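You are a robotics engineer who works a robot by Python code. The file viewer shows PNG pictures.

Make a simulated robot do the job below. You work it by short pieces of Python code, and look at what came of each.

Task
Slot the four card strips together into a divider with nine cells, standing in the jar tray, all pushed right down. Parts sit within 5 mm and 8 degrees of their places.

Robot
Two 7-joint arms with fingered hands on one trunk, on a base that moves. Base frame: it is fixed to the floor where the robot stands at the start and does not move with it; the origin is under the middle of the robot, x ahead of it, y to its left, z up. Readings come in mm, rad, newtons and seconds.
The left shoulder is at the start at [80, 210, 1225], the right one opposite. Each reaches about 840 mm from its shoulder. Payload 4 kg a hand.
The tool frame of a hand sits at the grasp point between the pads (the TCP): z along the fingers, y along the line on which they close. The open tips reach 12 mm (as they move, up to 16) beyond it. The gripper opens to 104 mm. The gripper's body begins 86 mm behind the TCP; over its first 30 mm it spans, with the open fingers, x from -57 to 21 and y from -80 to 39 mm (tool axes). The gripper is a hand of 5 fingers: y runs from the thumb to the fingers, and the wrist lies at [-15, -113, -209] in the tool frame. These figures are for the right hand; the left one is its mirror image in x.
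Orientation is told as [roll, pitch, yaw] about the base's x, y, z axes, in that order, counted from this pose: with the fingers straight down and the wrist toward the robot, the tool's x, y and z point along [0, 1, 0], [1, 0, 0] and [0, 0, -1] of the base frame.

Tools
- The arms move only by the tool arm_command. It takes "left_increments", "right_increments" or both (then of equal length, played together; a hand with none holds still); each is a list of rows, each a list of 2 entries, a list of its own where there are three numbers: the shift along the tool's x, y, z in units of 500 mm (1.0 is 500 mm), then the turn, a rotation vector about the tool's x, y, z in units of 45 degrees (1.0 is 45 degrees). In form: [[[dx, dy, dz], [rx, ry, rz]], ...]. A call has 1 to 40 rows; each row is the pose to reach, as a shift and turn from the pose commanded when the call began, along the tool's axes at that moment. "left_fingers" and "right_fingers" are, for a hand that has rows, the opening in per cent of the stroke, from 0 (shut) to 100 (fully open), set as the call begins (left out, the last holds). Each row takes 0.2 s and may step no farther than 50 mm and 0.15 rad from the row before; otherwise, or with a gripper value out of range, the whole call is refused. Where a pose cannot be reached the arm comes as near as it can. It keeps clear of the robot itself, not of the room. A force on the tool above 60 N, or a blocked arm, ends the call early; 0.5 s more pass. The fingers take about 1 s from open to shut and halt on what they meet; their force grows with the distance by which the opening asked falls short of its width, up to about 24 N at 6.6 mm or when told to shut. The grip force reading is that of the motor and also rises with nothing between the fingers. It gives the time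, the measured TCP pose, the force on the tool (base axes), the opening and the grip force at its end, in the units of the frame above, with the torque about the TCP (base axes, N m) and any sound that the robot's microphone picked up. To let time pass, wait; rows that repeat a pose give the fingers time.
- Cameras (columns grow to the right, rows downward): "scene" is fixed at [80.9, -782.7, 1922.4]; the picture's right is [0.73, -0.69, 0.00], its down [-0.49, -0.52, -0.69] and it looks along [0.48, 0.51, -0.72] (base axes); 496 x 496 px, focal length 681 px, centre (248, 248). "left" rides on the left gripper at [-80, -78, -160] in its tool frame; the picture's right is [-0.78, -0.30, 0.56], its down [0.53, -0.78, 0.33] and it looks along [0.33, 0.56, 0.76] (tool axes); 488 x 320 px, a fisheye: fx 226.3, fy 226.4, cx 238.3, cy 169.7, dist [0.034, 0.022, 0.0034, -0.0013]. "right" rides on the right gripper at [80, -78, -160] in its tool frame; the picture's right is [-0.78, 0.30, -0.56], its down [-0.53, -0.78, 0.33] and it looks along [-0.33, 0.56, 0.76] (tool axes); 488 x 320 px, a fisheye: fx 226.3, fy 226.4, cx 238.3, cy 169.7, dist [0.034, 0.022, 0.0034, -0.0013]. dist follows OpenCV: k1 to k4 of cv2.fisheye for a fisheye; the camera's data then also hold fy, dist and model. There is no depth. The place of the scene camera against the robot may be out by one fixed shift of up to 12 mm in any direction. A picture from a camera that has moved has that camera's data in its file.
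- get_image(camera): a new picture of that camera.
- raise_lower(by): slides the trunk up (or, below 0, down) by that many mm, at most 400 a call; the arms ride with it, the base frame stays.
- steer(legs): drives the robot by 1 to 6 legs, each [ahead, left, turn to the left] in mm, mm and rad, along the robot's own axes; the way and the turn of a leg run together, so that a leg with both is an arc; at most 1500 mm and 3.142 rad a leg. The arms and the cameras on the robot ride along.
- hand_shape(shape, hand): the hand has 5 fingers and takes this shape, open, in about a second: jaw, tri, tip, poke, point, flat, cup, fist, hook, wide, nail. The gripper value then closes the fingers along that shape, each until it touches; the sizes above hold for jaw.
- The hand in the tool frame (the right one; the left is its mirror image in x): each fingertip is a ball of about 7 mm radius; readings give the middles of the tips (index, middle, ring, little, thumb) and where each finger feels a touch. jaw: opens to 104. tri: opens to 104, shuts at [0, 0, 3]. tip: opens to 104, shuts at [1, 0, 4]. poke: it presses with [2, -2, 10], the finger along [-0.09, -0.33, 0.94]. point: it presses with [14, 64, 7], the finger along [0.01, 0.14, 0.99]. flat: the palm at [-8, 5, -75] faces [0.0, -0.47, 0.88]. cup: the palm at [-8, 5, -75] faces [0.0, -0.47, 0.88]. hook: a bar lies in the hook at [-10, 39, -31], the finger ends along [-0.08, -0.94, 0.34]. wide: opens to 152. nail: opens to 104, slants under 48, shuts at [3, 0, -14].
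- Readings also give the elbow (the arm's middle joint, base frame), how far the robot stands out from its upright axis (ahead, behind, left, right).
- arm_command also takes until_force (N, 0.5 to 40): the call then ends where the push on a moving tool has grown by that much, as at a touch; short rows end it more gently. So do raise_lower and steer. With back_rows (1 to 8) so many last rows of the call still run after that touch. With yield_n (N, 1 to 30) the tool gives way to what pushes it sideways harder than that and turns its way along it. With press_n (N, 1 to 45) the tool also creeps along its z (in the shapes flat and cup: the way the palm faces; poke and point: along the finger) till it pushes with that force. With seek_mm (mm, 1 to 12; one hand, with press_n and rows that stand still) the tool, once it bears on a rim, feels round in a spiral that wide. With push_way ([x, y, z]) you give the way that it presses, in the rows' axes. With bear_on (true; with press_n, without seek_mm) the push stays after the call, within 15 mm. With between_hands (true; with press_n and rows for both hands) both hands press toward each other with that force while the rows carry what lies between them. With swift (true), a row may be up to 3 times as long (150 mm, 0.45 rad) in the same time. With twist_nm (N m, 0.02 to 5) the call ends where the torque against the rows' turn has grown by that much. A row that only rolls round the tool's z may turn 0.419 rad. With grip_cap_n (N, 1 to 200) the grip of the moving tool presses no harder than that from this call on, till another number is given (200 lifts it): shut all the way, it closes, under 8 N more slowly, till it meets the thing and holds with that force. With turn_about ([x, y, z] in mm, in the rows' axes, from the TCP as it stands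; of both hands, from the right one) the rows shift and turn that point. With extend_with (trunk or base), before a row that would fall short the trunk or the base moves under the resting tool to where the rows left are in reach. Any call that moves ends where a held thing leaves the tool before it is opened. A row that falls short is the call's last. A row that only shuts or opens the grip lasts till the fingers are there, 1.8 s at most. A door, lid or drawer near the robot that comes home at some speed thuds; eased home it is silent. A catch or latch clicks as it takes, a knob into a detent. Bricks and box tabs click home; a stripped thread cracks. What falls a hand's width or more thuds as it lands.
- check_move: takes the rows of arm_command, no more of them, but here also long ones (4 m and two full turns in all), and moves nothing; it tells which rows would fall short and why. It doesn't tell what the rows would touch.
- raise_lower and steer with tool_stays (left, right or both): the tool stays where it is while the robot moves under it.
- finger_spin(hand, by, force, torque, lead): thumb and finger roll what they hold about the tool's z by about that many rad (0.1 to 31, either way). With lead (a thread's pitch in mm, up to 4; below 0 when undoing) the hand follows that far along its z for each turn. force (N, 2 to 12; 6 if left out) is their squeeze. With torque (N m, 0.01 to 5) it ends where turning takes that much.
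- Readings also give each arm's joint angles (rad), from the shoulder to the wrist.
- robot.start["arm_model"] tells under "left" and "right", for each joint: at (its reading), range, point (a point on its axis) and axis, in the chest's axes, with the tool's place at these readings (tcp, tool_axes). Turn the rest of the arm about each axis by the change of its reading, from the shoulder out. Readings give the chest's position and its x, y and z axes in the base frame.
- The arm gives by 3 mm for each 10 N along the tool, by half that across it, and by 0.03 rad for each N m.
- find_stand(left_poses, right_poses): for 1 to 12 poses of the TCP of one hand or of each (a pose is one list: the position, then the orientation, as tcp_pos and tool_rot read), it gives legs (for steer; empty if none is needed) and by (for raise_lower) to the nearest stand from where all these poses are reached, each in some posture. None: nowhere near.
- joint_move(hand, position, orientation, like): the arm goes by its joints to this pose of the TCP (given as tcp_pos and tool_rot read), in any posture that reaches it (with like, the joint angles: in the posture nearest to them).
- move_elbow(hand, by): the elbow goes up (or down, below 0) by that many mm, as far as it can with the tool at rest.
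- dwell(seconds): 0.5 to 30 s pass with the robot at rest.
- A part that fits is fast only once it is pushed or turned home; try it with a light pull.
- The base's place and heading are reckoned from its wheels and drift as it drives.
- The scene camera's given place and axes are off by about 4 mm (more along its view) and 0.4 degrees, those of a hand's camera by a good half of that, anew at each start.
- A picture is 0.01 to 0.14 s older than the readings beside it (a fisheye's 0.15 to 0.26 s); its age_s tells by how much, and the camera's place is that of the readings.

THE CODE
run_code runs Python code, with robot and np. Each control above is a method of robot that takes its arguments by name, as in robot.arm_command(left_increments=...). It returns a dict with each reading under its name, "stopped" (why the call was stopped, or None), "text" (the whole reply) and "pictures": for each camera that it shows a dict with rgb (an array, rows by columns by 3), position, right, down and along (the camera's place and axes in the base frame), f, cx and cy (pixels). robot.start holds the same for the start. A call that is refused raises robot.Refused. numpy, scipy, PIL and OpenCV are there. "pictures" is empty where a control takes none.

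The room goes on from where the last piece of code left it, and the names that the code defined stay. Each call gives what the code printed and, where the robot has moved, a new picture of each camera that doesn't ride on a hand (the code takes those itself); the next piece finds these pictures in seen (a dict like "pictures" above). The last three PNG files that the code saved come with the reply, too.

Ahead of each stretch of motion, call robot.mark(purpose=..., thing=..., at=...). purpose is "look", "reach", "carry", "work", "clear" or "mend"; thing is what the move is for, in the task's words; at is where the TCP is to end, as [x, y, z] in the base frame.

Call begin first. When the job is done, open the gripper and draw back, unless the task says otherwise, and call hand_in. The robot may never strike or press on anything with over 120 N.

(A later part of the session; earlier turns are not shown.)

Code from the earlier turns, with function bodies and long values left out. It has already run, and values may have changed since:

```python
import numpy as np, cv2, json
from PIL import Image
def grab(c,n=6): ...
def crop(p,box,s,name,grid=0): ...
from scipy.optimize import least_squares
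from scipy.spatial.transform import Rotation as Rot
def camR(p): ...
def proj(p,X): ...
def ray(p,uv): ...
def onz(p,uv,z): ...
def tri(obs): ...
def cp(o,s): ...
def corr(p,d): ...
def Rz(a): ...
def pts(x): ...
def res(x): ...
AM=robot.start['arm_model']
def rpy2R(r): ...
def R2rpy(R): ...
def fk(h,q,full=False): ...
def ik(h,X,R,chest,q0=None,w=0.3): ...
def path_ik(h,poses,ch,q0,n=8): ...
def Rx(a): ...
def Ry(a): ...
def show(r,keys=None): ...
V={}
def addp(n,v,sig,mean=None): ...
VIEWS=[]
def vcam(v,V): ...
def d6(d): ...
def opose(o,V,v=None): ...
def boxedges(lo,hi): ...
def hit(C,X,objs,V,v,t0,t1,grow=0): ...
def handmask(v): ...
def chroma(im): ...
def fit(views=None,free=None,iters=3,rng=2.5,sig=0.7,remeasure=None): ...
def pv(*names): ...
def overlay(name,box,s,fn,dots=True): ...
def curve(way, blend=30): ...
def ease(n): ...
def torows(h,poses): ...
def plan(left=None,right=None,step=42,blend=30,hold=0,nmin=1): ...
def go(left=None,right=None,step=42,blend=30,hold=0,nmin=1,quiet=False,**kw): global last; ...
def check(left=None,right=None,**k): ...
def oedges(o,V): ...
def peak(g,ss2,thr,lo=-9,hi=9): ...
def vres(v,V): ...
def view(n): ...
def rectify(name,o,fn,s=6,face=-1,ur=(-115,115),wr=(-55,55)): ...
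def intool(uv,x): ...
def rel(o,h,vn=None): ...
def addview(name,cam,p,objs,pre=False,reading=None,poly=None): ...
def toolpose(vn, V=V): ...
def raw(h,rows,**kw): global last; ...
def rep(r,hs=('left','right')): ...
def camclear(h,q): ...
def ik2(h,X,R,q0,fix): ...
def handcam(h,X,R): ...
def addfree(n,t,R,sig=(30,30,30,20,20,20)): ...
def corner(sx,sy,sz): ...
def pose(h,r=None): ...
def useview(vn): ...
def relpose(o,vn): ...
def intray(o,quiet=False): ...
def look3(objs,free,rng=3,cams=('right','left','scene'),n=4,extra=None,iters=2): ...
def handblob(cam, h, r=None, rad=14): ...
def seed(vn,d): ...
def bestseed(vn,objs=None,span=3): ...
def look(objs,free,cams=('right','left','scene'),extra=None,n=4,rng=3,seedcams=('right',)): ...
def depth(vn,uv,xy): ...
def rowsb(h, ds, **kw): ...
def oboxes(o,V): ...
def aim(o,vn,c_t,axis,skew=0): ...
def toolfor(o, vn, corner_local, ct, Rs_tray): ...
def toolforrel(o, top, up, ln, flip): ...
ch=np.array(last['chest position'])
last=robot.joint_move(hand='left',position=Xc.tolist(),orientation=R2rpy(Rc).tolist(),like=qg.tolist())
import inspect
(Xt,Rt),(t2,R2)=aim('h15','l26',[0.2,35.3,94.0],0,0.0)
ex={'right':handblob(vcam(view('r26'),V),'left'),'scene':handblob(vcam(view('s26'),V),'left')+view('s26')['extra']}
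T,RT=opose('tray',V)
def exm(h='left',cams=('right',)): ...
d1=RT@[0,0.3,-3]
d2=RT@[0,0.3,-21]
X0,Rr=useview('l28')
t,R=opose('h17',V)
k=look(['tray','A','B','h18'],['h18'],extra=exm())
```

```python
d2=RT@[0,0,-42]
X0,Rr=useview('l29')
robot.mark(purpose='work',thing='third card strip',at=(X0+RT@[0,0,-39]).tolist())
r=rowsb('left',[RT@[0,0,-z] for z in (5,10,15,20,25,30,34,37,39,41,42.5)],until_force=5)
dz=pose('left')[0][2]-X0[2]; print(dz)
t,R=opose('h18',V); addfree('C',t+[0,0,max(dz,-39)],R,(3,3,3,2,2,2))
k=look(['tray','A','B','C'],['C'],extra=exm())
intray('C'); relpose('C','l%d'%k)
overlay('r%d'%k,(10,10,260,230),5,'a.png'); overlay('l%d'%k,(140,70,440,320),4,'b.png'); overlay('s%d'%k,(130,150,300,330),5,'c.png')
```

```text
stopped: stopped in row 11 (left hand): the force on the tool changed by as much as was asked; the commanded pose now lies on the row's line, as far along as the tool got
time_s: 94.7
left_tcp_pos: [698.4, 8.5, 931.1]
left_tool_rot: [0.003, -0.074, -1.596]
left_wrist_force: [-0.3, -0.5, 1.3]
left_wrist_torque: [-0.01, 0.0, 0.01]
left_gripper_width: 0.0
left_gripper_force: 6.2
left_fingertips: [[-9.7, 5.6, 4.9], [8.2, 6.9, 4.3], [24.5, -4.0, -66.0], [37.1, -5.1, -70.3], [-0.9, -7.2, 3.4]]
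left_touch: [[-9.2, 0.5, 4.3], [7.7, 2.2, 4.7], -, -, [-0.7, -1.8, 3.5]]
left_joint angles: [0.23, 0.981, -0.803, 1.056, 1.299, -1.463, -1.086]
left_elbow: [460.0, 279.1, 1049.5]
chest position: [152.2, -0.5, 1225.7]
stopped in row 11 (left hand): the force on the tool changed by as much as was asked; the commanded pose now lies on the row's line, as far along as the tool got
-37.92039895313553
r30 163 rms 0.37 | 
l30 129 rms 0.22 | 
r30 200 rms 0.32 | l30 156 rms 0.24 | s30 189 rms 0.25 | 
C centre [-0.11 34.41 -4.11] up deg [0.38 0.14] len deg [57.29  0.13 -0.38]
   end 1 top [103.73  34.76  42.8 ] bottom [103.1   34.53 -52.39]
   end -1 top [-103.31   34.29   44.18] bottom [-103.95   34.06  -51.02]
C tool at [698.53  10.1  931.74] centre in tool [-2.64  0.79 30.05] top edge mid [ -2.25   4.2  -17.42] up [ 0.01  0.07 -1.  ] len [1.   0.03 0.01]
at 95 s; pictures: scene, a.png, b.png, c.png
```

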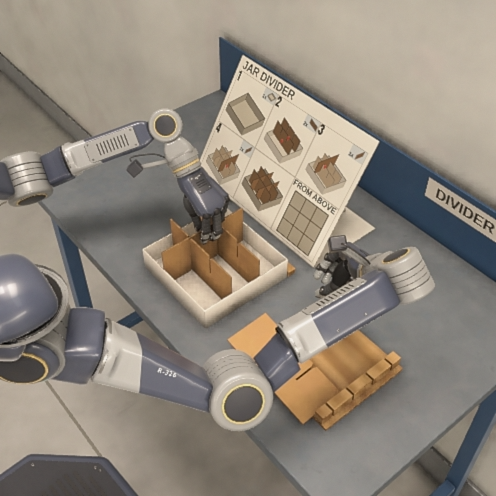

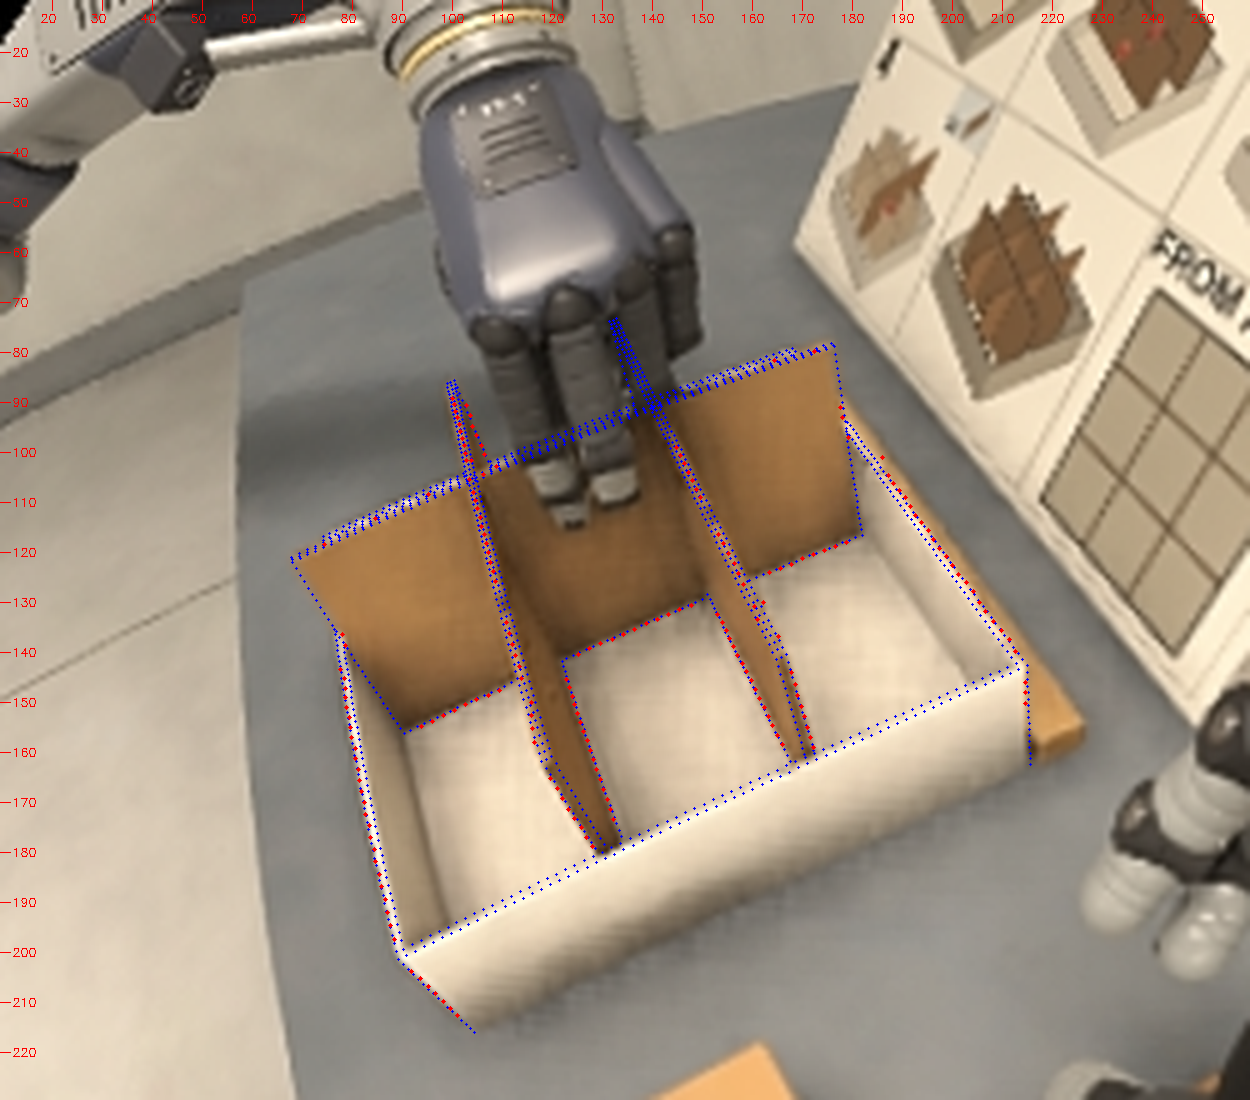

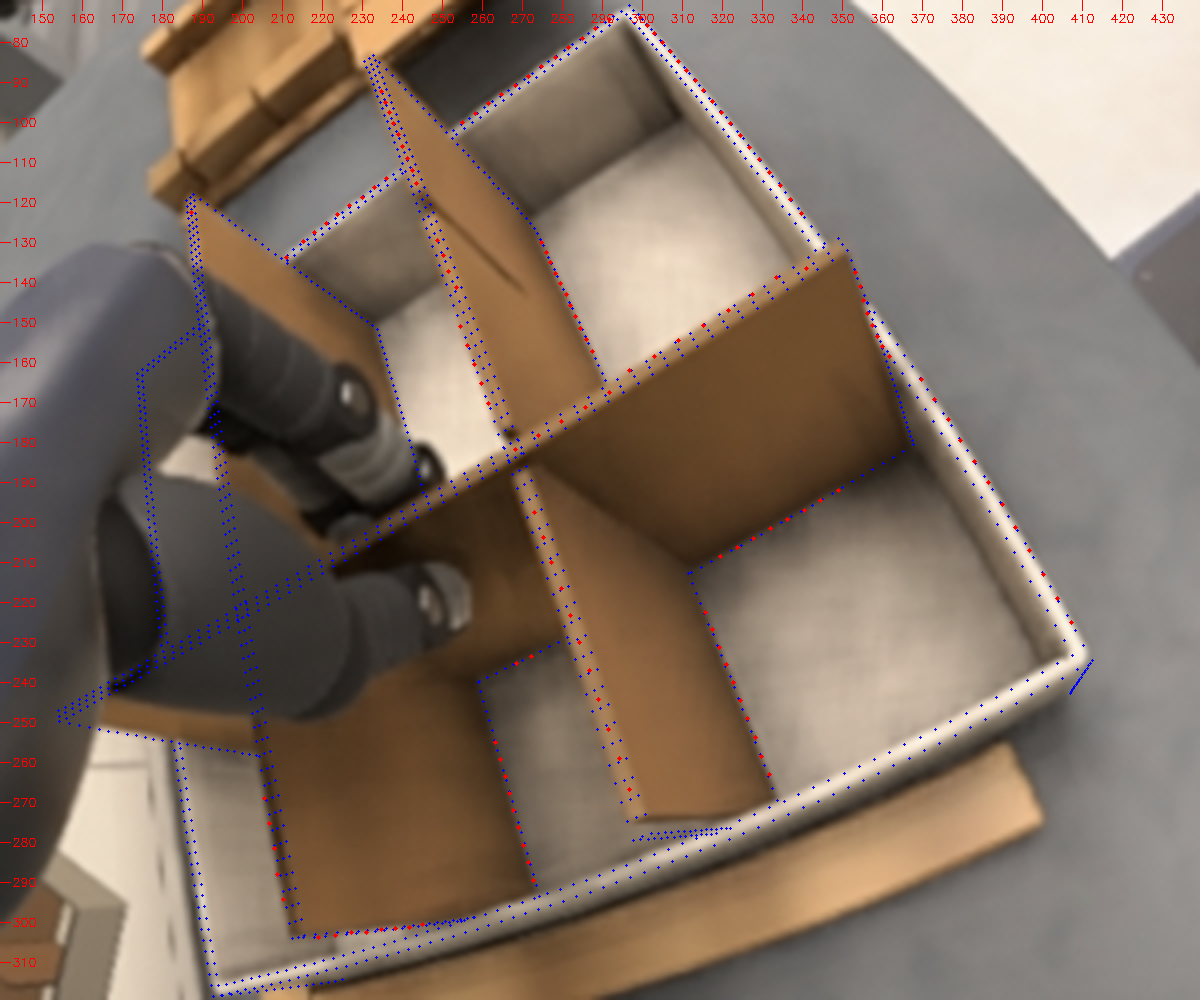

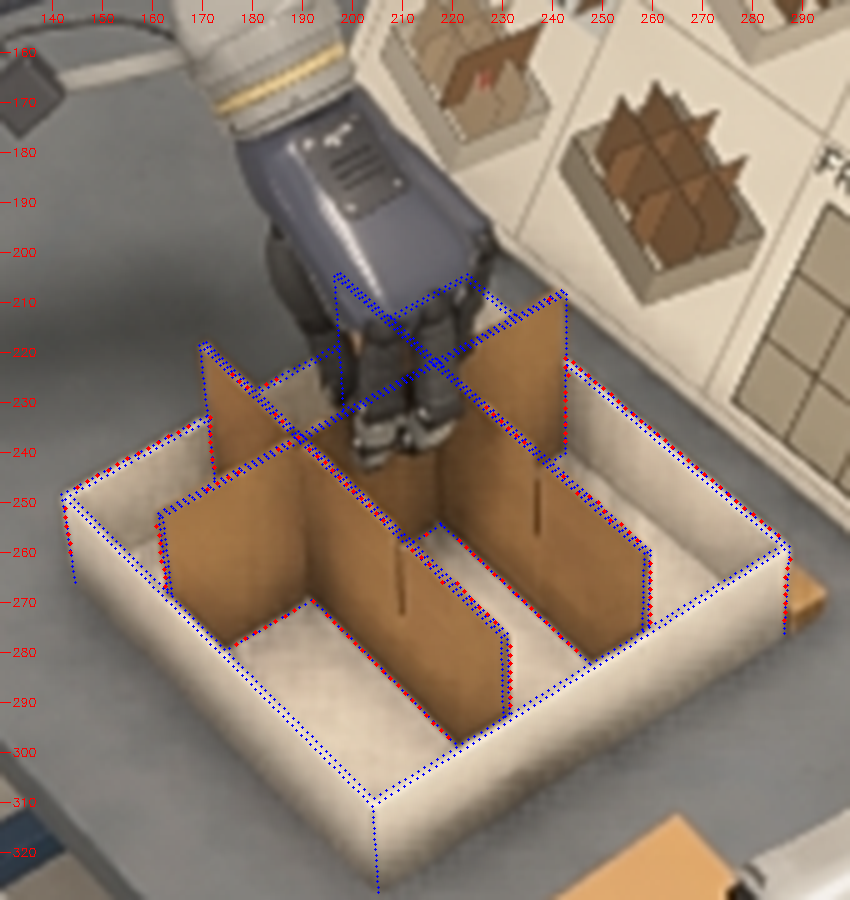

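```python
print([ (v['name'],v['objs']) for v in VIEWS if 'f0' in v['objs']])
t,R=opose('f0',V); print(t,R)
crop(view('l26')['p'],(190,50,320,160),9,'a.png',10)
crop(view('s30')['p'],(215,300,415,440),6,'b.png',10)
Image.fromarray(view('r30')['p']['rgb']).resize((1464,960),Image.LANCZOS).save('c.png')
print([k for k in V]); print(V['sdim'])
```

```text
[('s5', ['f0', 'r2', 'r3']), ('l5', ['tray', 'f0']), ('r5', ['tray', 'f0'])]
[ 616.84 -306.55  879.4 ] [[-0.    0.03  1.  ]
 [ 0.19  0.98 -0.03]
 [-0.98  0.19 -0.01]]
['c_scene', 'c_left', 'c_right', 'drift', 'tray', 'traydim', 'sdim', 'rack', 'r0', 'r1', 'r2', 'r3', 'bt_scene', 'bs_scene', 'bt_left', 'bs_left', 'bt_right', 'bs_right', 'v_l0', 'v_r0', 'v_l1', 'v_r1', 'v_r2', 'v_l2', 'v_r3', 'v_r4', 'f0', 'v_l5', 'v_r5', 'g1', 'v_r6', 'v_r7', 'h1', 'v_r8', 'v_l8', 'h2', 'v_r9', 'v_l9', 'h3', 'v_r10', 'v_l10', 'h4', 'v_r11', 'v_l11', 'h5', 'v_r12', 'v_l12', 'g2', 'v_r13', 'A', 'v_l13', 'v_r14', 'h6', 'v_r15', 'v_l15', 'h7', 'v_r16', 'v_l16', 'h8', 'v_r17', 'v_l17', 'h9', 'v_r18', 'v_l18', 'h10', 'v_r19', 'v_l19', 'h11', 'v_r20', 'v_l20', 'h12', 'v_r21', 'v_l21', 'g3', 'v_r22', 'B', 'v_l23', 'h13', 'v_r24', 'v_l24', 'h14', 'v_l25', 'v_r25', 'h15', 'v_r26', 'v_l26', 'h16', 'v_r27', 'v_l27', 'h17', 'v_r28', 'v_l28', 'h18', 'v_r29', 'v_l29', 'C', 'v_r30', 'v_l30']
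[207.05   3.02  95.2 ]
at 95 s; pictures: a.png, b.png, c.png
```

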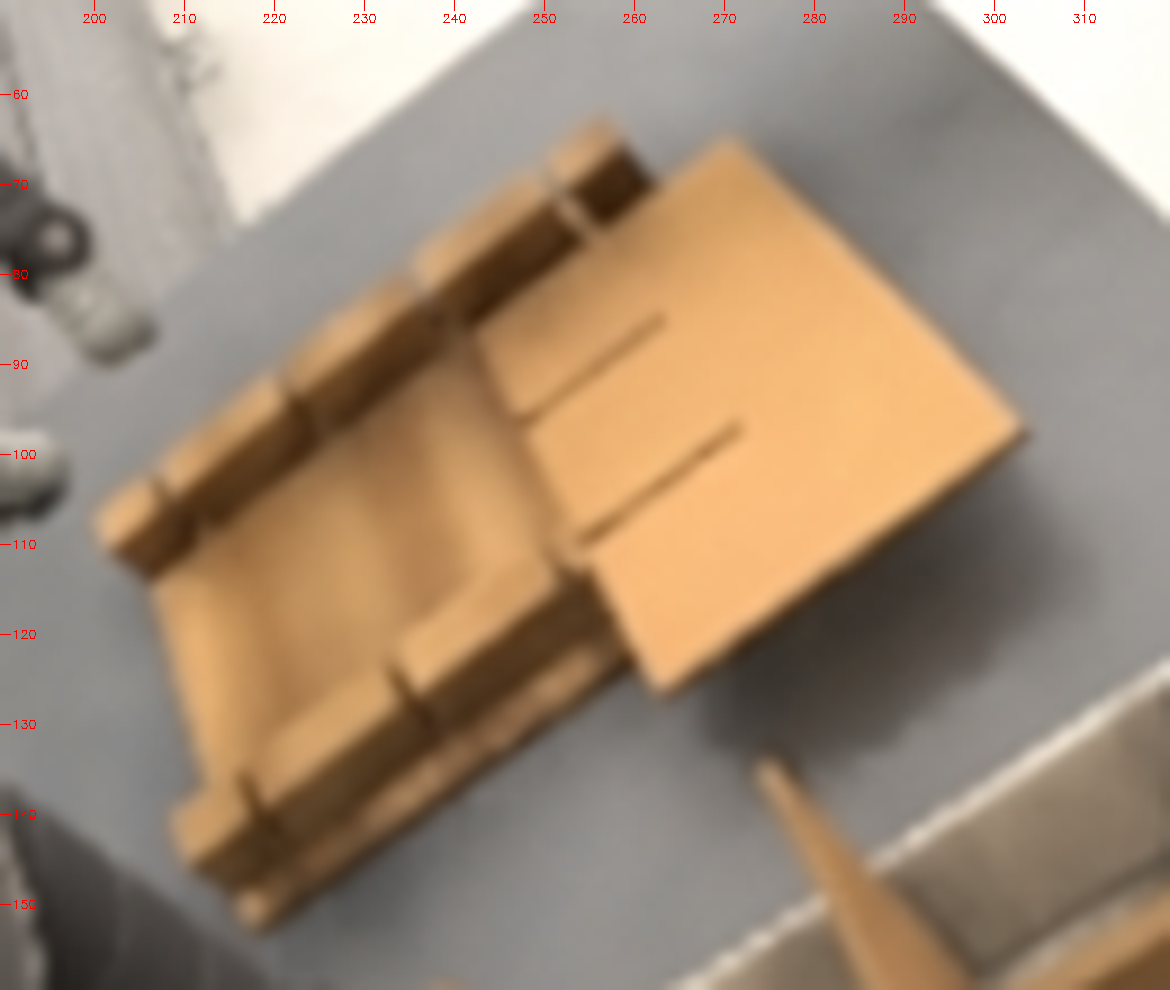

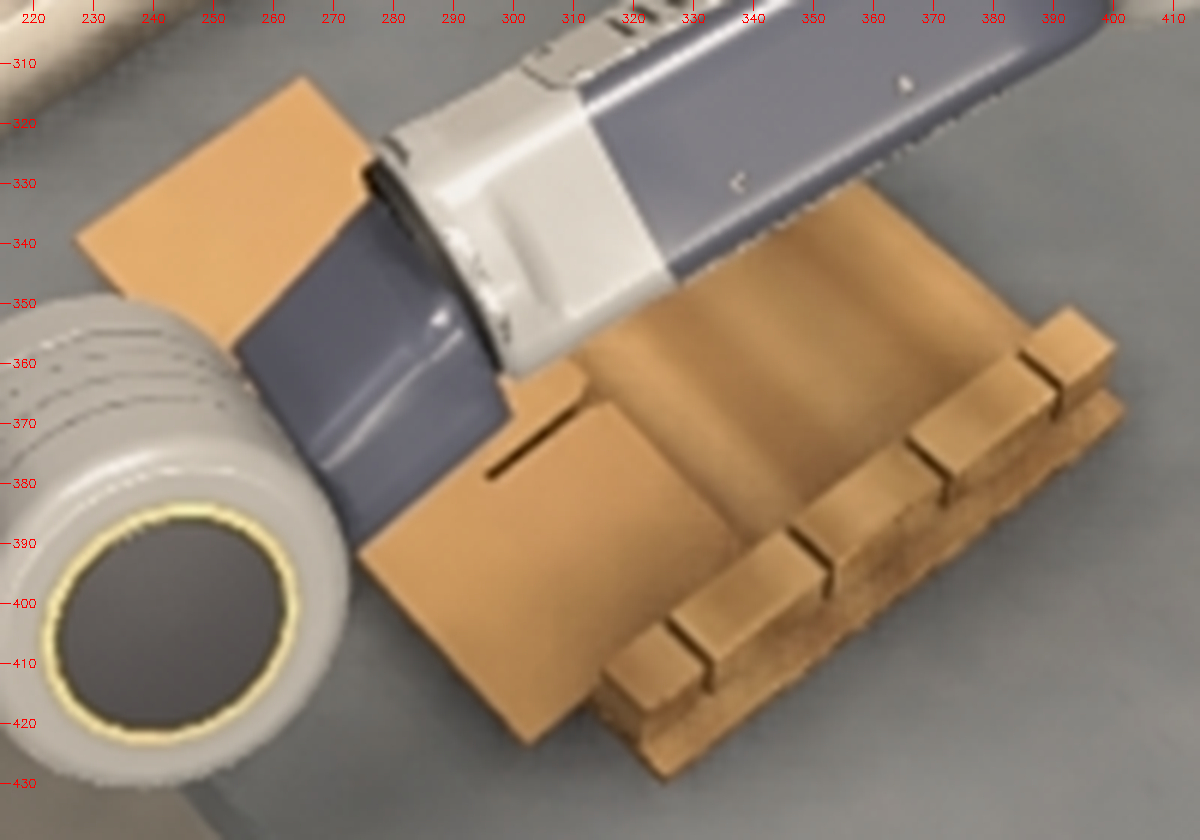

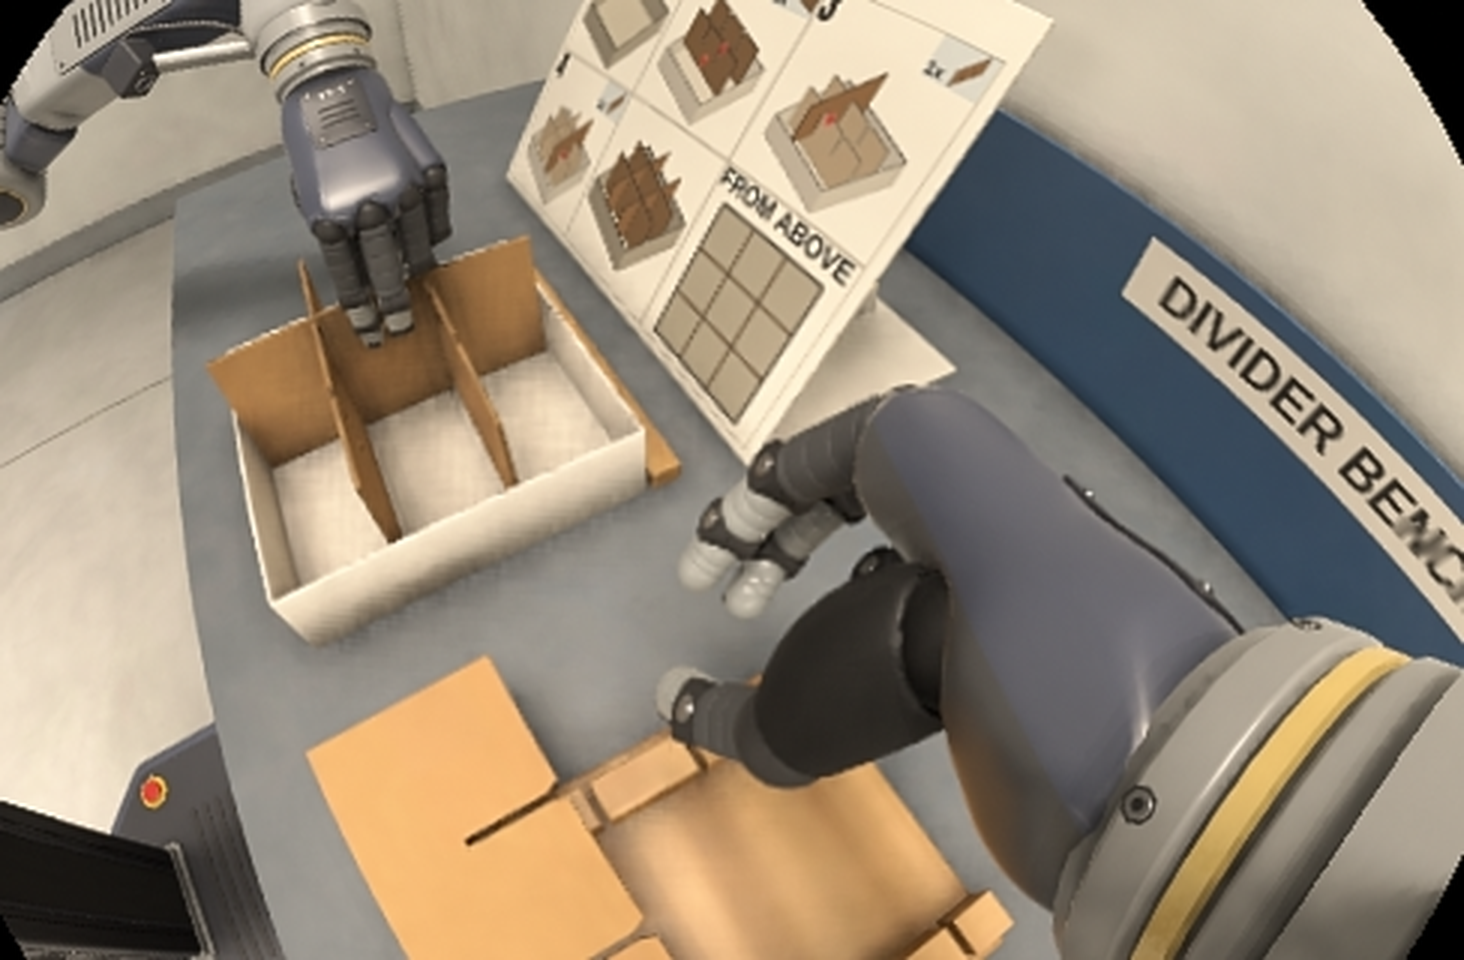

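```python
t,R=opose('f0',V); addfree('f1',t,R,(10,10,10,5,5,5))
P={'r30':[((-1,1,1),(161.7,218.7)),((-1,1,-1),(101.7,251.3))],
   's30':[((-1,1,1),(265,312.2)),((-1,1,-1),(227,339.2)),((-1,-1,-1),(302.5,423.3))],
   'l26':[((-1,1,1),(263,126.0)),((-1,1,-1),(303.6,97.0)),((-1,-1,-1),(271,64.7)),((-1,-1,1),(241.7,85.8))]}
L,th,H=V['sdim']
def res(x):
    W=dict(V); W['f1']=x; t,R=opose('f1',W); out=[]
    for vn,pts in P.items():
        c=vcam(view(vn),V)
        for s,uv in pts: out+=list(proj(c,(t+R@(np.array(s)*[th,L,H]/2))[None])[0]-uv)
    return np.array(out)
s=least_squares(res,np.zeros(6)); V['f1']=s.x; print(s.x,s.fun)
t,R=opose('f1',V); print(t); print(np.round(R,3))
for sg in [(-1,1,1),(-1,1,-1),(-1,-1,-1),(-1,-1,1),(-1,0,-1)]: print(sg,t+R@(np.array(sg)*[th,L,H]/2))
print(V['rack'], opose('tray',V))
```

```text
[ 1.05 -1.03 -0.57 -0.43 -1.66 -0.56] [ 0.06 -0.52  0.16 -0.48 -0.3   0.48 -0.22  0.53 -0.06  0.51 -0.4  -0.08 -0.06 -0.21 -0.45 -0.31  0.04  0.23]
[ 616.23 -307.34  878.17]
[[ 0.03  0.03  1.  ]
 [ 0.18  0.98 -0.03]
 [-0.98  0.18  0.02]]
(-1, 1, 1) [ 666.39 -207.27  899.51]
(-1, 1, -1) [ 571.26 -204.42  897.4 ]
(-1, -1, -1) [ 565.99 -407.96  859.81]
(-1, -1, 1) [ 661.12 -410.81  861.92]
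(-1, 0, -1) [ 568.62 -306.19  878.6 ]
[ 620.81 -352.5   904.73   -3.35] (array([694.  , -27.2 , 905.93]), array([[ 1.  ,  0.06,  0.  ],
       [-0.06,  1.  ,  0.  ],
       [ 0.  ,  0.  ,  1.  ]]))
at 95 s; pictures: none, as the robot has not moved
```

```python
def handrect(vn,h,x0=0,s=5,yr=(-110,70),zr=(-130,25),r=None):
    v=view(vn); c=vcam(v,V); X,R=pose(h,r or v['reading'] or last)
    Y,Z=np.meshgrid(np.arange(yr[0],yr[1],1/s),np.arange(zr[0],zr[1],1/s))
    P_=X+np.stack([np.full(Y.size,x0),Y.ravel(),Z.ravel()],1)@R.T; uv=proj(c,P_).astype(np.float32)
    a=cv2.remap(v['p']['rgb'],uv[:,0].reshape(Y.shape),uv[:,1].reshape(Y.shape),cv2.INTER_CUBIC)
    for y in range(yr[0]//10*10,yr[1],10):
        x=int((y-yr[0])*s); cv2.line(a,(x,0),(x,a.shape[0]),(255,0,0) if y==0 else (255,160,160),1) if y%20==0 else None; cv2.putText(a,str(y),(x-10,12),0,.35,(255,0,0),1)
    for z in range(zr[0]//10*10,zr[1],10):
        y=int((z-zr[0])*s); cv2.line(a,(0,y),(a.shape[1],y),(255,0,0) if z==0 else (255,160,160),1) if z%20==0 else None; cv2.putText(a,str(z),(2,y+4),0,.35,(255,0,0),1)
    print(vn,'cam in tool',(c['position']-X)@R); return a
for v in VIEWS:
    if v['reading'] is not None and v['cam']!='scene':
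        o='left' if v['cam']=='right' else 'right'; X,R=pose(o,v['reading']); c=vcam(v,V); uv=proj(c,X[None])[0]
        print(v['name'],o,np.round((c['position']-X)@R),np.round(uv),v['reading'][o+'_gripper_width'],np.round(v['reading'][o+'_fingertips'][2]))
print(last['right_fingertips'],last['right_gripper_width'])
```

```text
r3 left [-190.  499.  -77.] [ -92. -138.] 41.8 [27. 29. -0.]
r4 left [-191.  499.  -75.] [ -91. -140.] 41.8 [27. 29. -0.]
l5 right [ 295.  -79. -179.] [358.  85.] 0.1 [-27.   0.  -1.]
r5 left [-231.   35.  -50.] [-3. 36.] 41.8 [27. 29. -0.]
r6 left [-491.  175.  126.] [-114.  -98.] 41.8 [27. 29. -0.]
r7 left [-475.  169.  157.] [-117. -126.] 41.8 [27. 29. -0.]
r8 left [-236.   37.  -45.] [-6. 28.] 41.8 [27. 29. -0.]
l8 right [ 303.  -82. -183.] [359.  87.] 0.0 [-25.  -5. -63.]
r9 left [-228.   25.  -33.] [-16.  14.] 41.8 [27. 29. -0.]
l9 right [ 293.  -79. -208.] [358.  91.] 0.0 [-25.  -5. -63.]
r10 left [-218.   22.  -16.] [-20.  -9.] 41.8 [27. 29. -0.]
l10 right [ 292.  -76. -228.] [357. 100.] 0.0 [-25.  -5. -63.]
r11 left [-202.   18.   18.] [-26. -65.] 41.8 [27. 29. -0.]
l11 right [ 291.  -73. -266.] [354. 119.] 0.0 [-25.  -5. -63.]
r12 left [-203.   15.   19.] [-22. -68.] 41.8 [27. 29. -0.]
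l12 right [ 291.  -71. -267.] [355. 120.] 6.8 [-25.  -6. -59.]
r13 left [-467.  212.  116.] [-149.  -83.] 41.8 [27. 29. -0.]
l13 right [ 632.  -90. -208.] [396.  37.] 16.4 [-24.  -7. -55.]
r14 left [-448.  211.  149.] [-161. -114.] 41.8 [27. 29. -0.]
r15 left [-270.  -30.  -27.] [49. -8.] 41.8 [27. 29. -0.]
l15 right [ 304.   -6. -192.] [406. 104.] 0.1 [-25.  -5. -64.]
r16 left [-280.  -33.  -15.] [59. -6.] 41.8 [27. 29. -0.]
l16 right [ 312.   12. -186.] [404. 106.] 0.1 [-25.  -5. -64.]
r17 left [-269.  -34.   -3.] [ 58. -20.] 41.8 [27. 29. -0.]
l17 right [ 310.    8. -204.] [400. 117.] 0.1 [-25.  -5. -64.]
r18 left [-257.  -41.   -3.] [ 54. -38.] 41.8 [27. 29. -0.]
l18 right [ 296.    6. -225.] [403. 113.] 0.1 [-25.  -5. -64.]
r19 left [-240.  -45.   27.] [ 68. -81.] 41.8 [27. 29. -0.]
l19 right [ 290.    7. -264.] [396. 132.] 0.1 [-25.  -5. -64.]
r20 left [-238.  -45.   33.] [ 72. -86.] 41.8 [27. 29. -0.]
l20 right [ 290.   10. -268.] [393. 134.] 0.1 [-25.  -5. -64.]
r21 left [-240.  -47.   33.] [ 73. -86.] 41.8 [27. 29. -0.]
l21 right [ 288.   10. -269.] [393. 136.] 6.8 [-25.  -8. -55.]
r22 left [-443.  257.  109.] [-188.  -63.] 41.8 [27. 29. -0.]
l23 right [ 636. -137. -206.] [377.  33.] 18.2 [-25.  -8. -55.]
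r24 left [-83. -76. 278.] [186. 229.] 30.4 [ 25.  -6. -56.]
l24 right [ 81. -77. 277.] [291. 228.] 0.5 [-24.  -4. -66.]
l25 right [ 67. -96. 212.] [276. 226.] 0.5 [-24.  -4. -66.]
r25 left [-84. -96. 212.] [210. 225.] 17.3 [ 25.  -7. -55.]
r26 left [  -5.  361. -112.] [105.  45.] 0.0 [ 24.  -4. -66.]
l26 right [423. 147.  21.] [195.  93.] 23.0 [-25.  -7. -55.]
r27 left [ -18.  365. -130.] [111.  58.] 0.0 [ 24.  -4. -66.]
l27 right [410. 147.  45.] [193.  84.] 23.0 [-25.  -7. -55.]
r28 left [ -16.  366. -166.] [117.  77.] 0.0 [ 24.  -4. -66.]
l28 right [391. 146.  75.] [179.  73.] 23.0 [-25.  -7. -55.]
r29 left [ -17.  368. -189.] [121.  89.] 0.0 [ 24.  -4. -66.]
l29 right [380. 146.  94.] [170.  65.] 23.0 [-25.  -7. -55.]
r30 left [ -16.  372. -224.] [126. 105.] 0.0 [ 24.  -4. -66.]
l30 right [358. 147. 127.] [153.  51.] 23.0 [-25.  -7. -55.]
[[8.9, 17.7, 4.3], [-8.4, 18.8, 2.5], [-24.6, -7.2, -55.0], [-35.9, -9.2, -61.6], [-0.2, -19.4, 3.5]] 23.0
at 95 s; pictures: none, as the robot has not moved
```

```python
a=handrect('l12','right',3,4); b=handrect('l21','right',3,4); c=handrect('l27','right',3,4); d=handrect('l18','right',3,4)
Image.fromarray(np.vstack([np.hstack([a,b]),np.hstack([c,d])])).save('a.png')
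e=handrect('r30','right',0,6); Image.fromarray(e).save('b.png')
```

```text
l12 cam in tool [ 291.3   -70.64 -267.14]
l21 cam in tool [ 288.02    9.95 -268.89]
l27 cam in tool [410.23 147.29  44.74]
l18 cam in tool [ 295.89    6.05 -224.63]
r30 cam in tool [  81.7   -77.84 -158.54]
at 95 s; pictures: a.png, b.png
```

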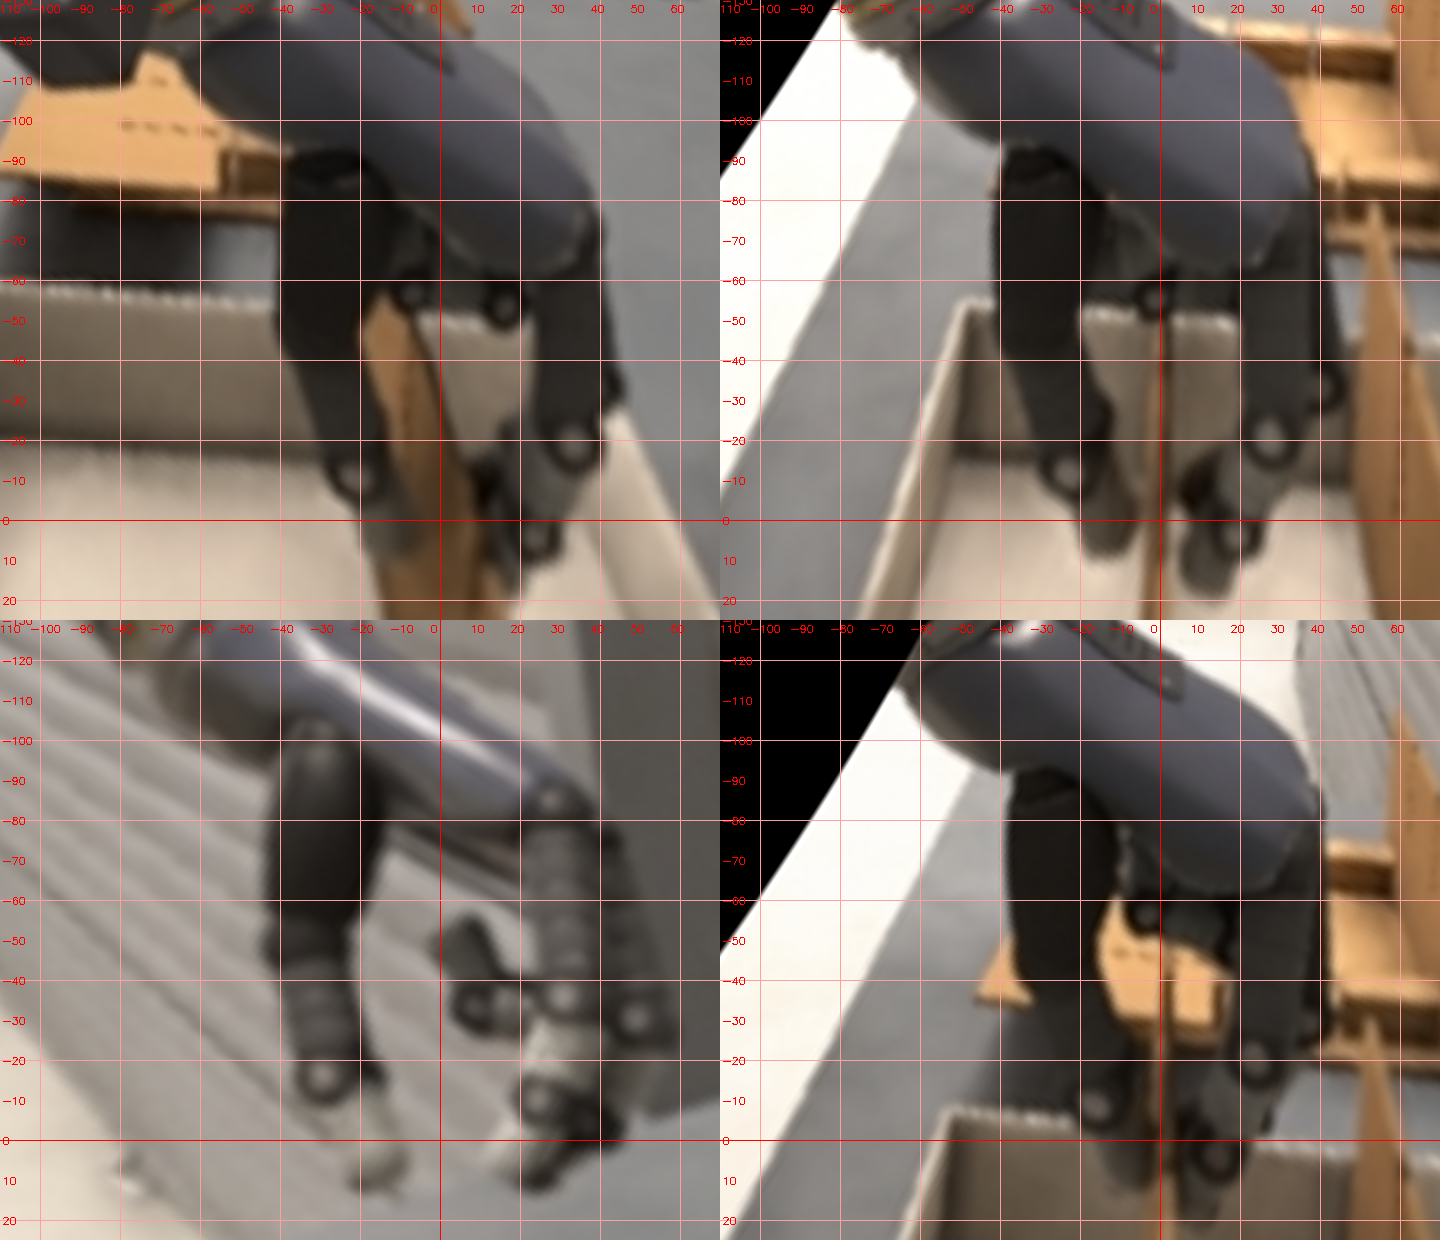

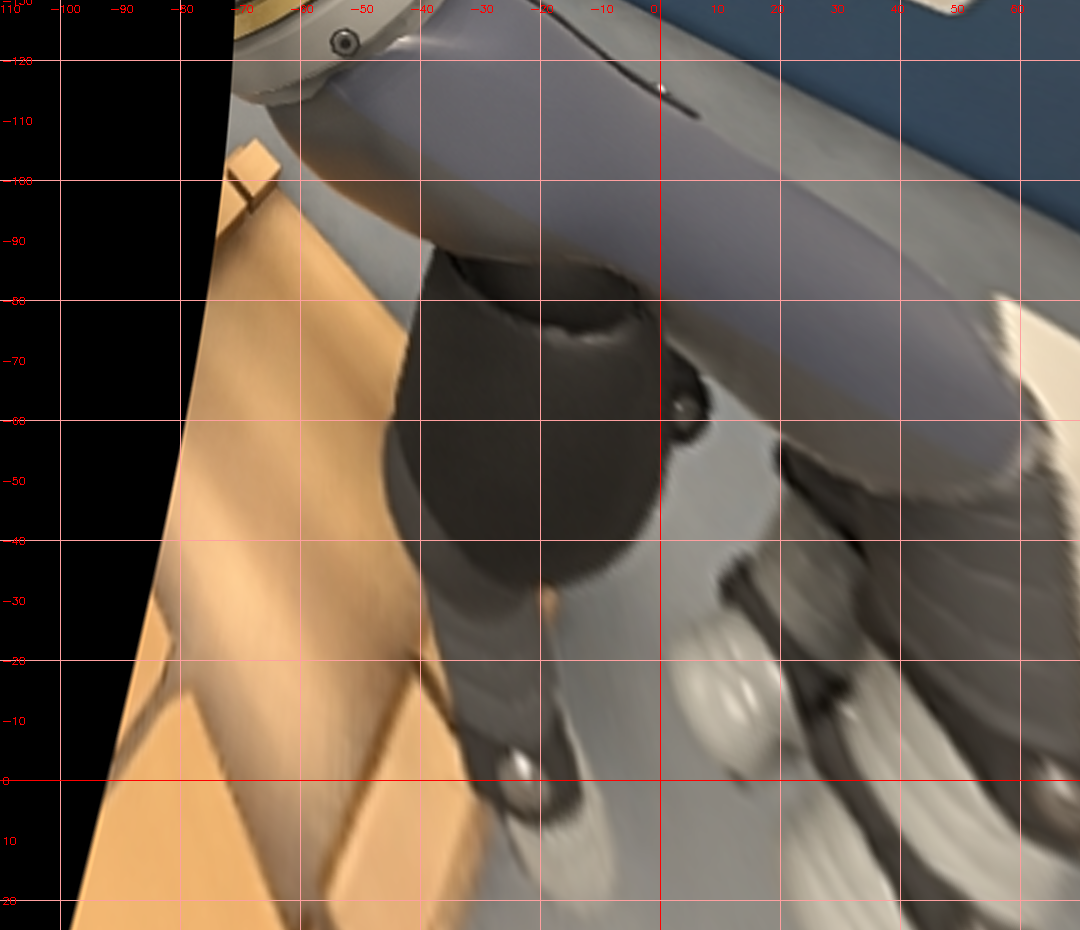

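```python
def fgrasp(o,th=30,dc=21,off=4,w=18.7,gap=3.5,back=0):
    t,R=opose(o,V); nd,ln,s=R[:,0],R[:,1],R[:,2]; a=np.radians(th)
    z=s*np.cos(a)+nd*np.sin(a); Rt=np.stack([ln,np.cross(z,ln),z],1)
    tip=np.array([0,-(w/2+7.9),3.5]); cen=np.array([0,-0.5,4.])
    up=-(1.5+gap+7.4)+((cen-tip)@Rt.T)@(-nd)   # pinch centre above strip mid-plane
    P_=t+ln*off+s*(-47.6+dc-back)-nd*up
    X=P_-Rt@cen; return X,Rt,X+Rt@tip
t,R=opose('f1',V); s_=np.array([R[0,2],R[1,2],0]); s_/=np.linalg.norm(s_); ln=R[:,1]-s_*(R[:,1]@s_); ln/=np.linalg.norm(ln)
addfree('f2',t+[0,0,-0.6],np.stack([np.cross(ln,s_),ln,s_],1),(2,2,2,1,1,1))
Xg,Rg,tp=fgrasp('f2'); print(Xg,R2rpy(Rg),tp)
Xp,Rp,tp=fgrasp('f2',back=38); print(Xp,tp)
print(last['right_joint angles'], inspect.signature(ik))
q0=np.array(last['right_joint angles'])
for q3 in (-0.3,0,0.3,0.6,0.9):
    for X in (Xp,Xg):
        q,e,m=ik2('right',X,Rg,q0,q3); print(q3,np.round(q,2),round(e,1),round(m,2),camclear('right',q))
T,RT=opose('tray',V)
c=vcam(view('r30'),V); print((c['position']-T)@RT)
print(AM['right']['range'])
```

```text
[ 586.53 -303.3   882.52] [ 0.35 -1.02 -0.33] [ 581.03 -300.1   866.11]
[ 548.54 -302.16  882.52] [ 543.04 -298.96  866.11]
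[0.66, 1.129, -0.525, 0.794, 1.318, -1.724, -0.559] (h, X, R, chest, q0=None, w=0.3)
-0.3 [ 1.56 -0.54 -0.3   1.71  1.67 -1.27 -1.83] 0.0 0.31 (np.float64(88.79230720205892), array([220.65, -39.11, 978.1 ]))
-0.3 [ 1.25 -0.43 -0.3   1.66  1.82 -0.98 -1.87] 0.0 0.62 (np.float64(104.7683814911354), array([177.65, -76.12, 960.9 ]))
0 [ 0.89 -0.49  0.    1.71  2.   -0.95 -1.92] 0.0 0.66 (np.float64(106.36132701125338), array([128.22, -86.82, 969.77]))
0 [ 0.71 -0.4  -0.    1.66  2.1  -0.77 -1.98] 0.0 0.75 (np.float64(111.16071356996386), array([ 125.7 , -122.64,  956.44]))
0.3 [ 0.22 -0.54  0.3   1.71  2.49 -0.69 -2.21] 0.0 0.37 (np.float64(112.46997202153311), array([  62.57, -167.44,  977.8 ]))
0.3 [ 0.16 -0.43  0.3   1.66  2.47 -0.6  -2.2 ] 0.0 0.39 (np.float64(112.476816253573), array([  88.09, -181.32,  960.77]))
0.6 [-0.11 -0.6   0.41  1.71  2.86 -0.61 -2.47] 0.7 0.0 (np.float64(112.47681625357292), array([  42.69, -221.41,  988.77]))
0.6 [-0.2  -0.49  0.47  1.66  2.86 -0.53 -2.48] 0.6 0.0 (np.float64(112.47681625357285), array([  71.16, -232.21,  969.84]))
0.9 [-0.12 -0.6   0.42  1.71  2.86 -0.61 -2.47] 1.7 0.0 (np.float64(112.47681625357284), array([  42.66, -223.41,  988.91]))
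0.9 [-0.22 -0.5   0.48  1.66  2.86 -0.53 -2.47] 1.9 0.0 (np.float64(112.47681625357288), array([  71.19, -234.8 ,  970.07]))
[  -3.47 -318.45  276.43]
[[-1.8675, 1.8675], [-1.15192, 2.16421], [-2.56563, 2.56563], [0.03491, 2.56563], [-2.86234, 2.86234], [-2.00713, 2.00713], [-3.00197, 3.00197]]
at 95 s; pictures: none, as the robot has not moved
```

```python
rng_=np.random.default_rng(0); rg=np.array(AM['right']['range'])
def allik(h,X,R,n=60):
    out=[]; rg=np.array(AM[h]['range'])
    for i in range(n):
        q0=rng_.uniform(rg[:,0],rg[:,1]); 
        def f(q):
            x,r=fk(h,q); return np.r_[x-(np.array(X)-ch),200*Rot.from_matrix(r@R.T).as_rotvec()]
        s=least_squares(f,q0,bounds=(rg[:,0],rg[:,1]),max_nfev=60)
        if np.linalg.norm(s.fun)<.5: out.append((s.x,np.min(np.minimum(s.x-rg[:,0],rg[:,1]-s.x)),*camclear(h,s.x)))
    return out
S=allik('right',Xg,Rg)
for q,m,cc,el in sorted(S,key=lambda a:a[3][1]): print(np.round(q,2),round(m,2),round(cc),np.round(el))
X1=np.array([560,-302,985.])
print(robot.check_move(right_increments=torows('right',[(X1,Rg),(Xp,Rg),(Xg,Rg)]))['text'])
print(robot.find_stand(right_poses=[list(Xp)+list(R2rpy(Rg)),list(Xg)+list(R2rpy(Rg))])['text'])
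```

```text
[-0.98 -0.78  0.6   1.66  0.96  0.72 -0.22] 0.37 112 [  93. -389. 1025.]
[-0.89 -0.74  0.61  1.66 -2.3  -0.67  2.99] 0.01 112 [  83. -370. 1016.]
[-0.83 -0.72  0.61  1.66  0.75  0.63 -0.1 ] 0.44 112 [  78. -357. 1010.]
[-0.7  -0.66  0.6   1.66  0.55  0.57  0.04] 0.49 112 [  70. -329.  999.]
[-0.58 -0.61  0.58  1.66 -2.81 -0.53 -2.94] 0.06 112 [  66. -303.  990.]
[-0.17 -0.49  0.45  1.66 -0.3   0.53  0.68] 0.66 112 [  72. -228.  969.]
[-0.17 -0.49  0.45  1.66 -0.31  0.53  0.68] 0.66 112 [  72. -227.  969.]
[-0.1  -0.47  0.42  1.66 -0.4   0.54  0.75] 0.68 112 [  75. -216.  967.]
[-0.01 -0.46  0.38  1.66  2.64 -0.56 -2.32] 0.23 112 [  79. -203.  964.]
[ 0.12 -0.44  0.32  1.66 -0.64  0.59  0.92] 0.72 112 [  86. -186.  961.]
[ 0.23 -0.42  0.26  1.66  2.41 -0.62 -2.16] 0.45 112 [  92. -173.  960.]
[ 0.26 -0.42  0.25  1.66 -0.75  0.63  1.  ] 0.73 112 [  94. -169.  959.]
[ 0.28 -0.42  0.23  1.66  2.37 -0.64 -2.13] 0.49 112 [  96. -166.  959.]
[ 0.33 -0.41  0.21  1.66 -0.81  0.65  1.03] 0.74 112 [  99. -161.  958.]
[ 0.36 -0.41  0.19  1.66 -0.83  0.66  1.04] 0.74 112 [ 101. -158.  958.]
[ 0.38 -0.41  0.18  1.66  2.3  -0.67 -2.09] 0.57 112 [ 102. -155.  958.]
[ 0.43 -0.41  0.16  1.66 -0.88  0.68  1.07] 0.75 112 [ 105. -150.  957.]
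[ 0.79 -0.4  -0.05  1.66 -1.09  0.8   1.19] 0.75 111 [ 133. -114.  957.]
[ 0.98 -0.41 -0.15  1.66 -1.19  0.87  1.23] 0.75 109 [149. -98. 957.]
[-0.78  0.77  2.54  1.66 -1.96  1.65  1.23] 0.03 63 [ 377.  -46. 1023.]
[-0.83  0.75  2.54  1.66  1.22 -1.61 -1.9 ] 0.03 65 [ 366.  -42. 1018.]
[ 1.78 -0.54 -0.52  1.66 -1.58  1.24  1.31] 0.09 91 [253. -42. 977.]
[-0.86  0.73  2.54  1.66  1.25 -1.58 -1.89] 0.03 67 [ 358.  -40. 1014.]
[-0.9   0.72  2.54  1.66 -1.87  1.56  1.26] 0.03 68 [ 350.  -39. 1011.]
[-0.92  0.71  2.54  1.66  1.29 -1.54 -1.88] 0.03 70 [ 344.  -37. 1008.]
[-1.16  0.61  2.56  1.66 -1.7   1.37  1.3 ] 0.0 82 [292. -36. 989.]
[-1.16  0.61  2.56  1.66 -1.7   1.37  1.3 ] 0.0 82 [292. -35. 989.]
[-1.14  0.62  2.56  1.66  1.43 -1.38 -1.84] 0.0 81 [296. -35. 991.]
[-1.03  0.66  2.54  1.66  1.36 -1.46 -1.86] 0.02 75 [320. -35. 999.]
[-1.04  0.66  2.55  1.66 -1.77  1.45  1.29] 0.02 76 [318. -35. 998.]
every row is in reach
right fingertips at the last pose, as now bent (base frame): [[600.0, -297.0, 897.0], [599.0, -315.0, 895.0], [535.0, -330.0, 899.0], [528.0, -341.0, 898.0], [580.0, -300.0, 864.0]]
legs: []
by: 0.0
at 95 s; pictures: scene
```

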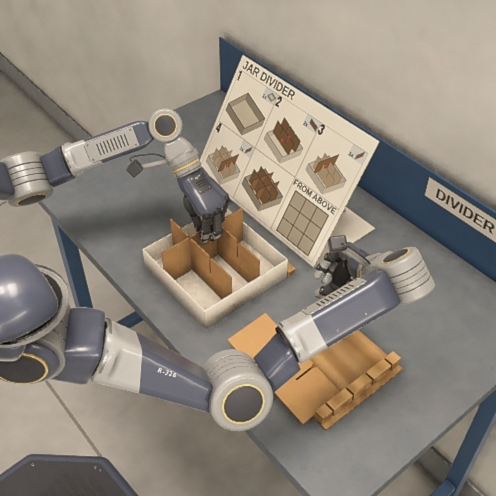

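```python
for n in ('r2','r6','r8','r14','r22','r24'): print(n,view(n)['reading']['right_joint angles'],view(n)['reading']['right_elbow'])
HP=np.array([[0,-19,3.5,7],[9,18,4,7],[-8,19,3,7],[0,-31,-16,9],[0,-33,-50,12],[9,35,-30,9],[-9,38,-28,9],[-25,10,-45,9],[-37,10,-50,9],[-15,20,-85,25],[-40,20,-85,20],[-10,-40,-125,30],[-15,-80,-165,35],[-15,-113,-209,45],[80,-78,-160,22]])
def handpts(h,X,R):
    P_=HP[:,:3]*[1 if h=='right' else -1,1,1]; return X+P_@R.T,HP[:,3]
def simjoint(h,qa,qb,n=12):
    for s in np.linspace(0,1,n+1):
        q=qa+(qb-qa)*s; x,r=fk(h,q); P_,rad=handpts(h,x+ch,r); ov=P_[:,0]+rad>485
        print(round(s,2),np.round(x+ch),np.round(R2rpy(r),2),'low over table',np.round((P_[ov,2]-rad[ov]).min()) if ov.any() else None,'elbow',np.round(camclear(h,q)[1]),'cam',round(camclear(h,q)[0]))
qlike=np.array([-0.83,-0.72,0.61,1.66,0.75,0.63,-0.1])
Xpp=Xp+[0,0,25]
qb,e,m=ik2('right',Xpp,Rg,qlike,0.65); print(qb,e,m)
simjoint('right',q0,qb)
# insertion posture
Ri=rpy2R([0,-0.07,np.radians(86.7)]); Xi=T+RT@[-1,-35,140]
ql=np.array(view('l26')['reading']['left_joint angles']); print(ql)
for q3 in (0.4,0.75,1.0):
    q,e,m=ik2('right',Xi,Ri,ql*[-1,1,-1,1,-1,1,-1],q3); print(q3,np.round(q,2),round(e,1),round(m,2),camclear('right',q))
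```

```text
Traceback (most recent call last):
  File "code76", line 1, in <module>
    for n in ('r2','r6','r8','r14','r22','r24'): print(n,view(n)['reading']['right_joint angles'],view(n)['reading']['right_elbow'])
                                                         ~~~~~~~~~~~~~~~~~~^^^^^^^^^^^^^^^^^^^^^^
TypeError: 'NoneType' object is not subscriptable
at 95 s; pictures: none, as the robot has not moved
```

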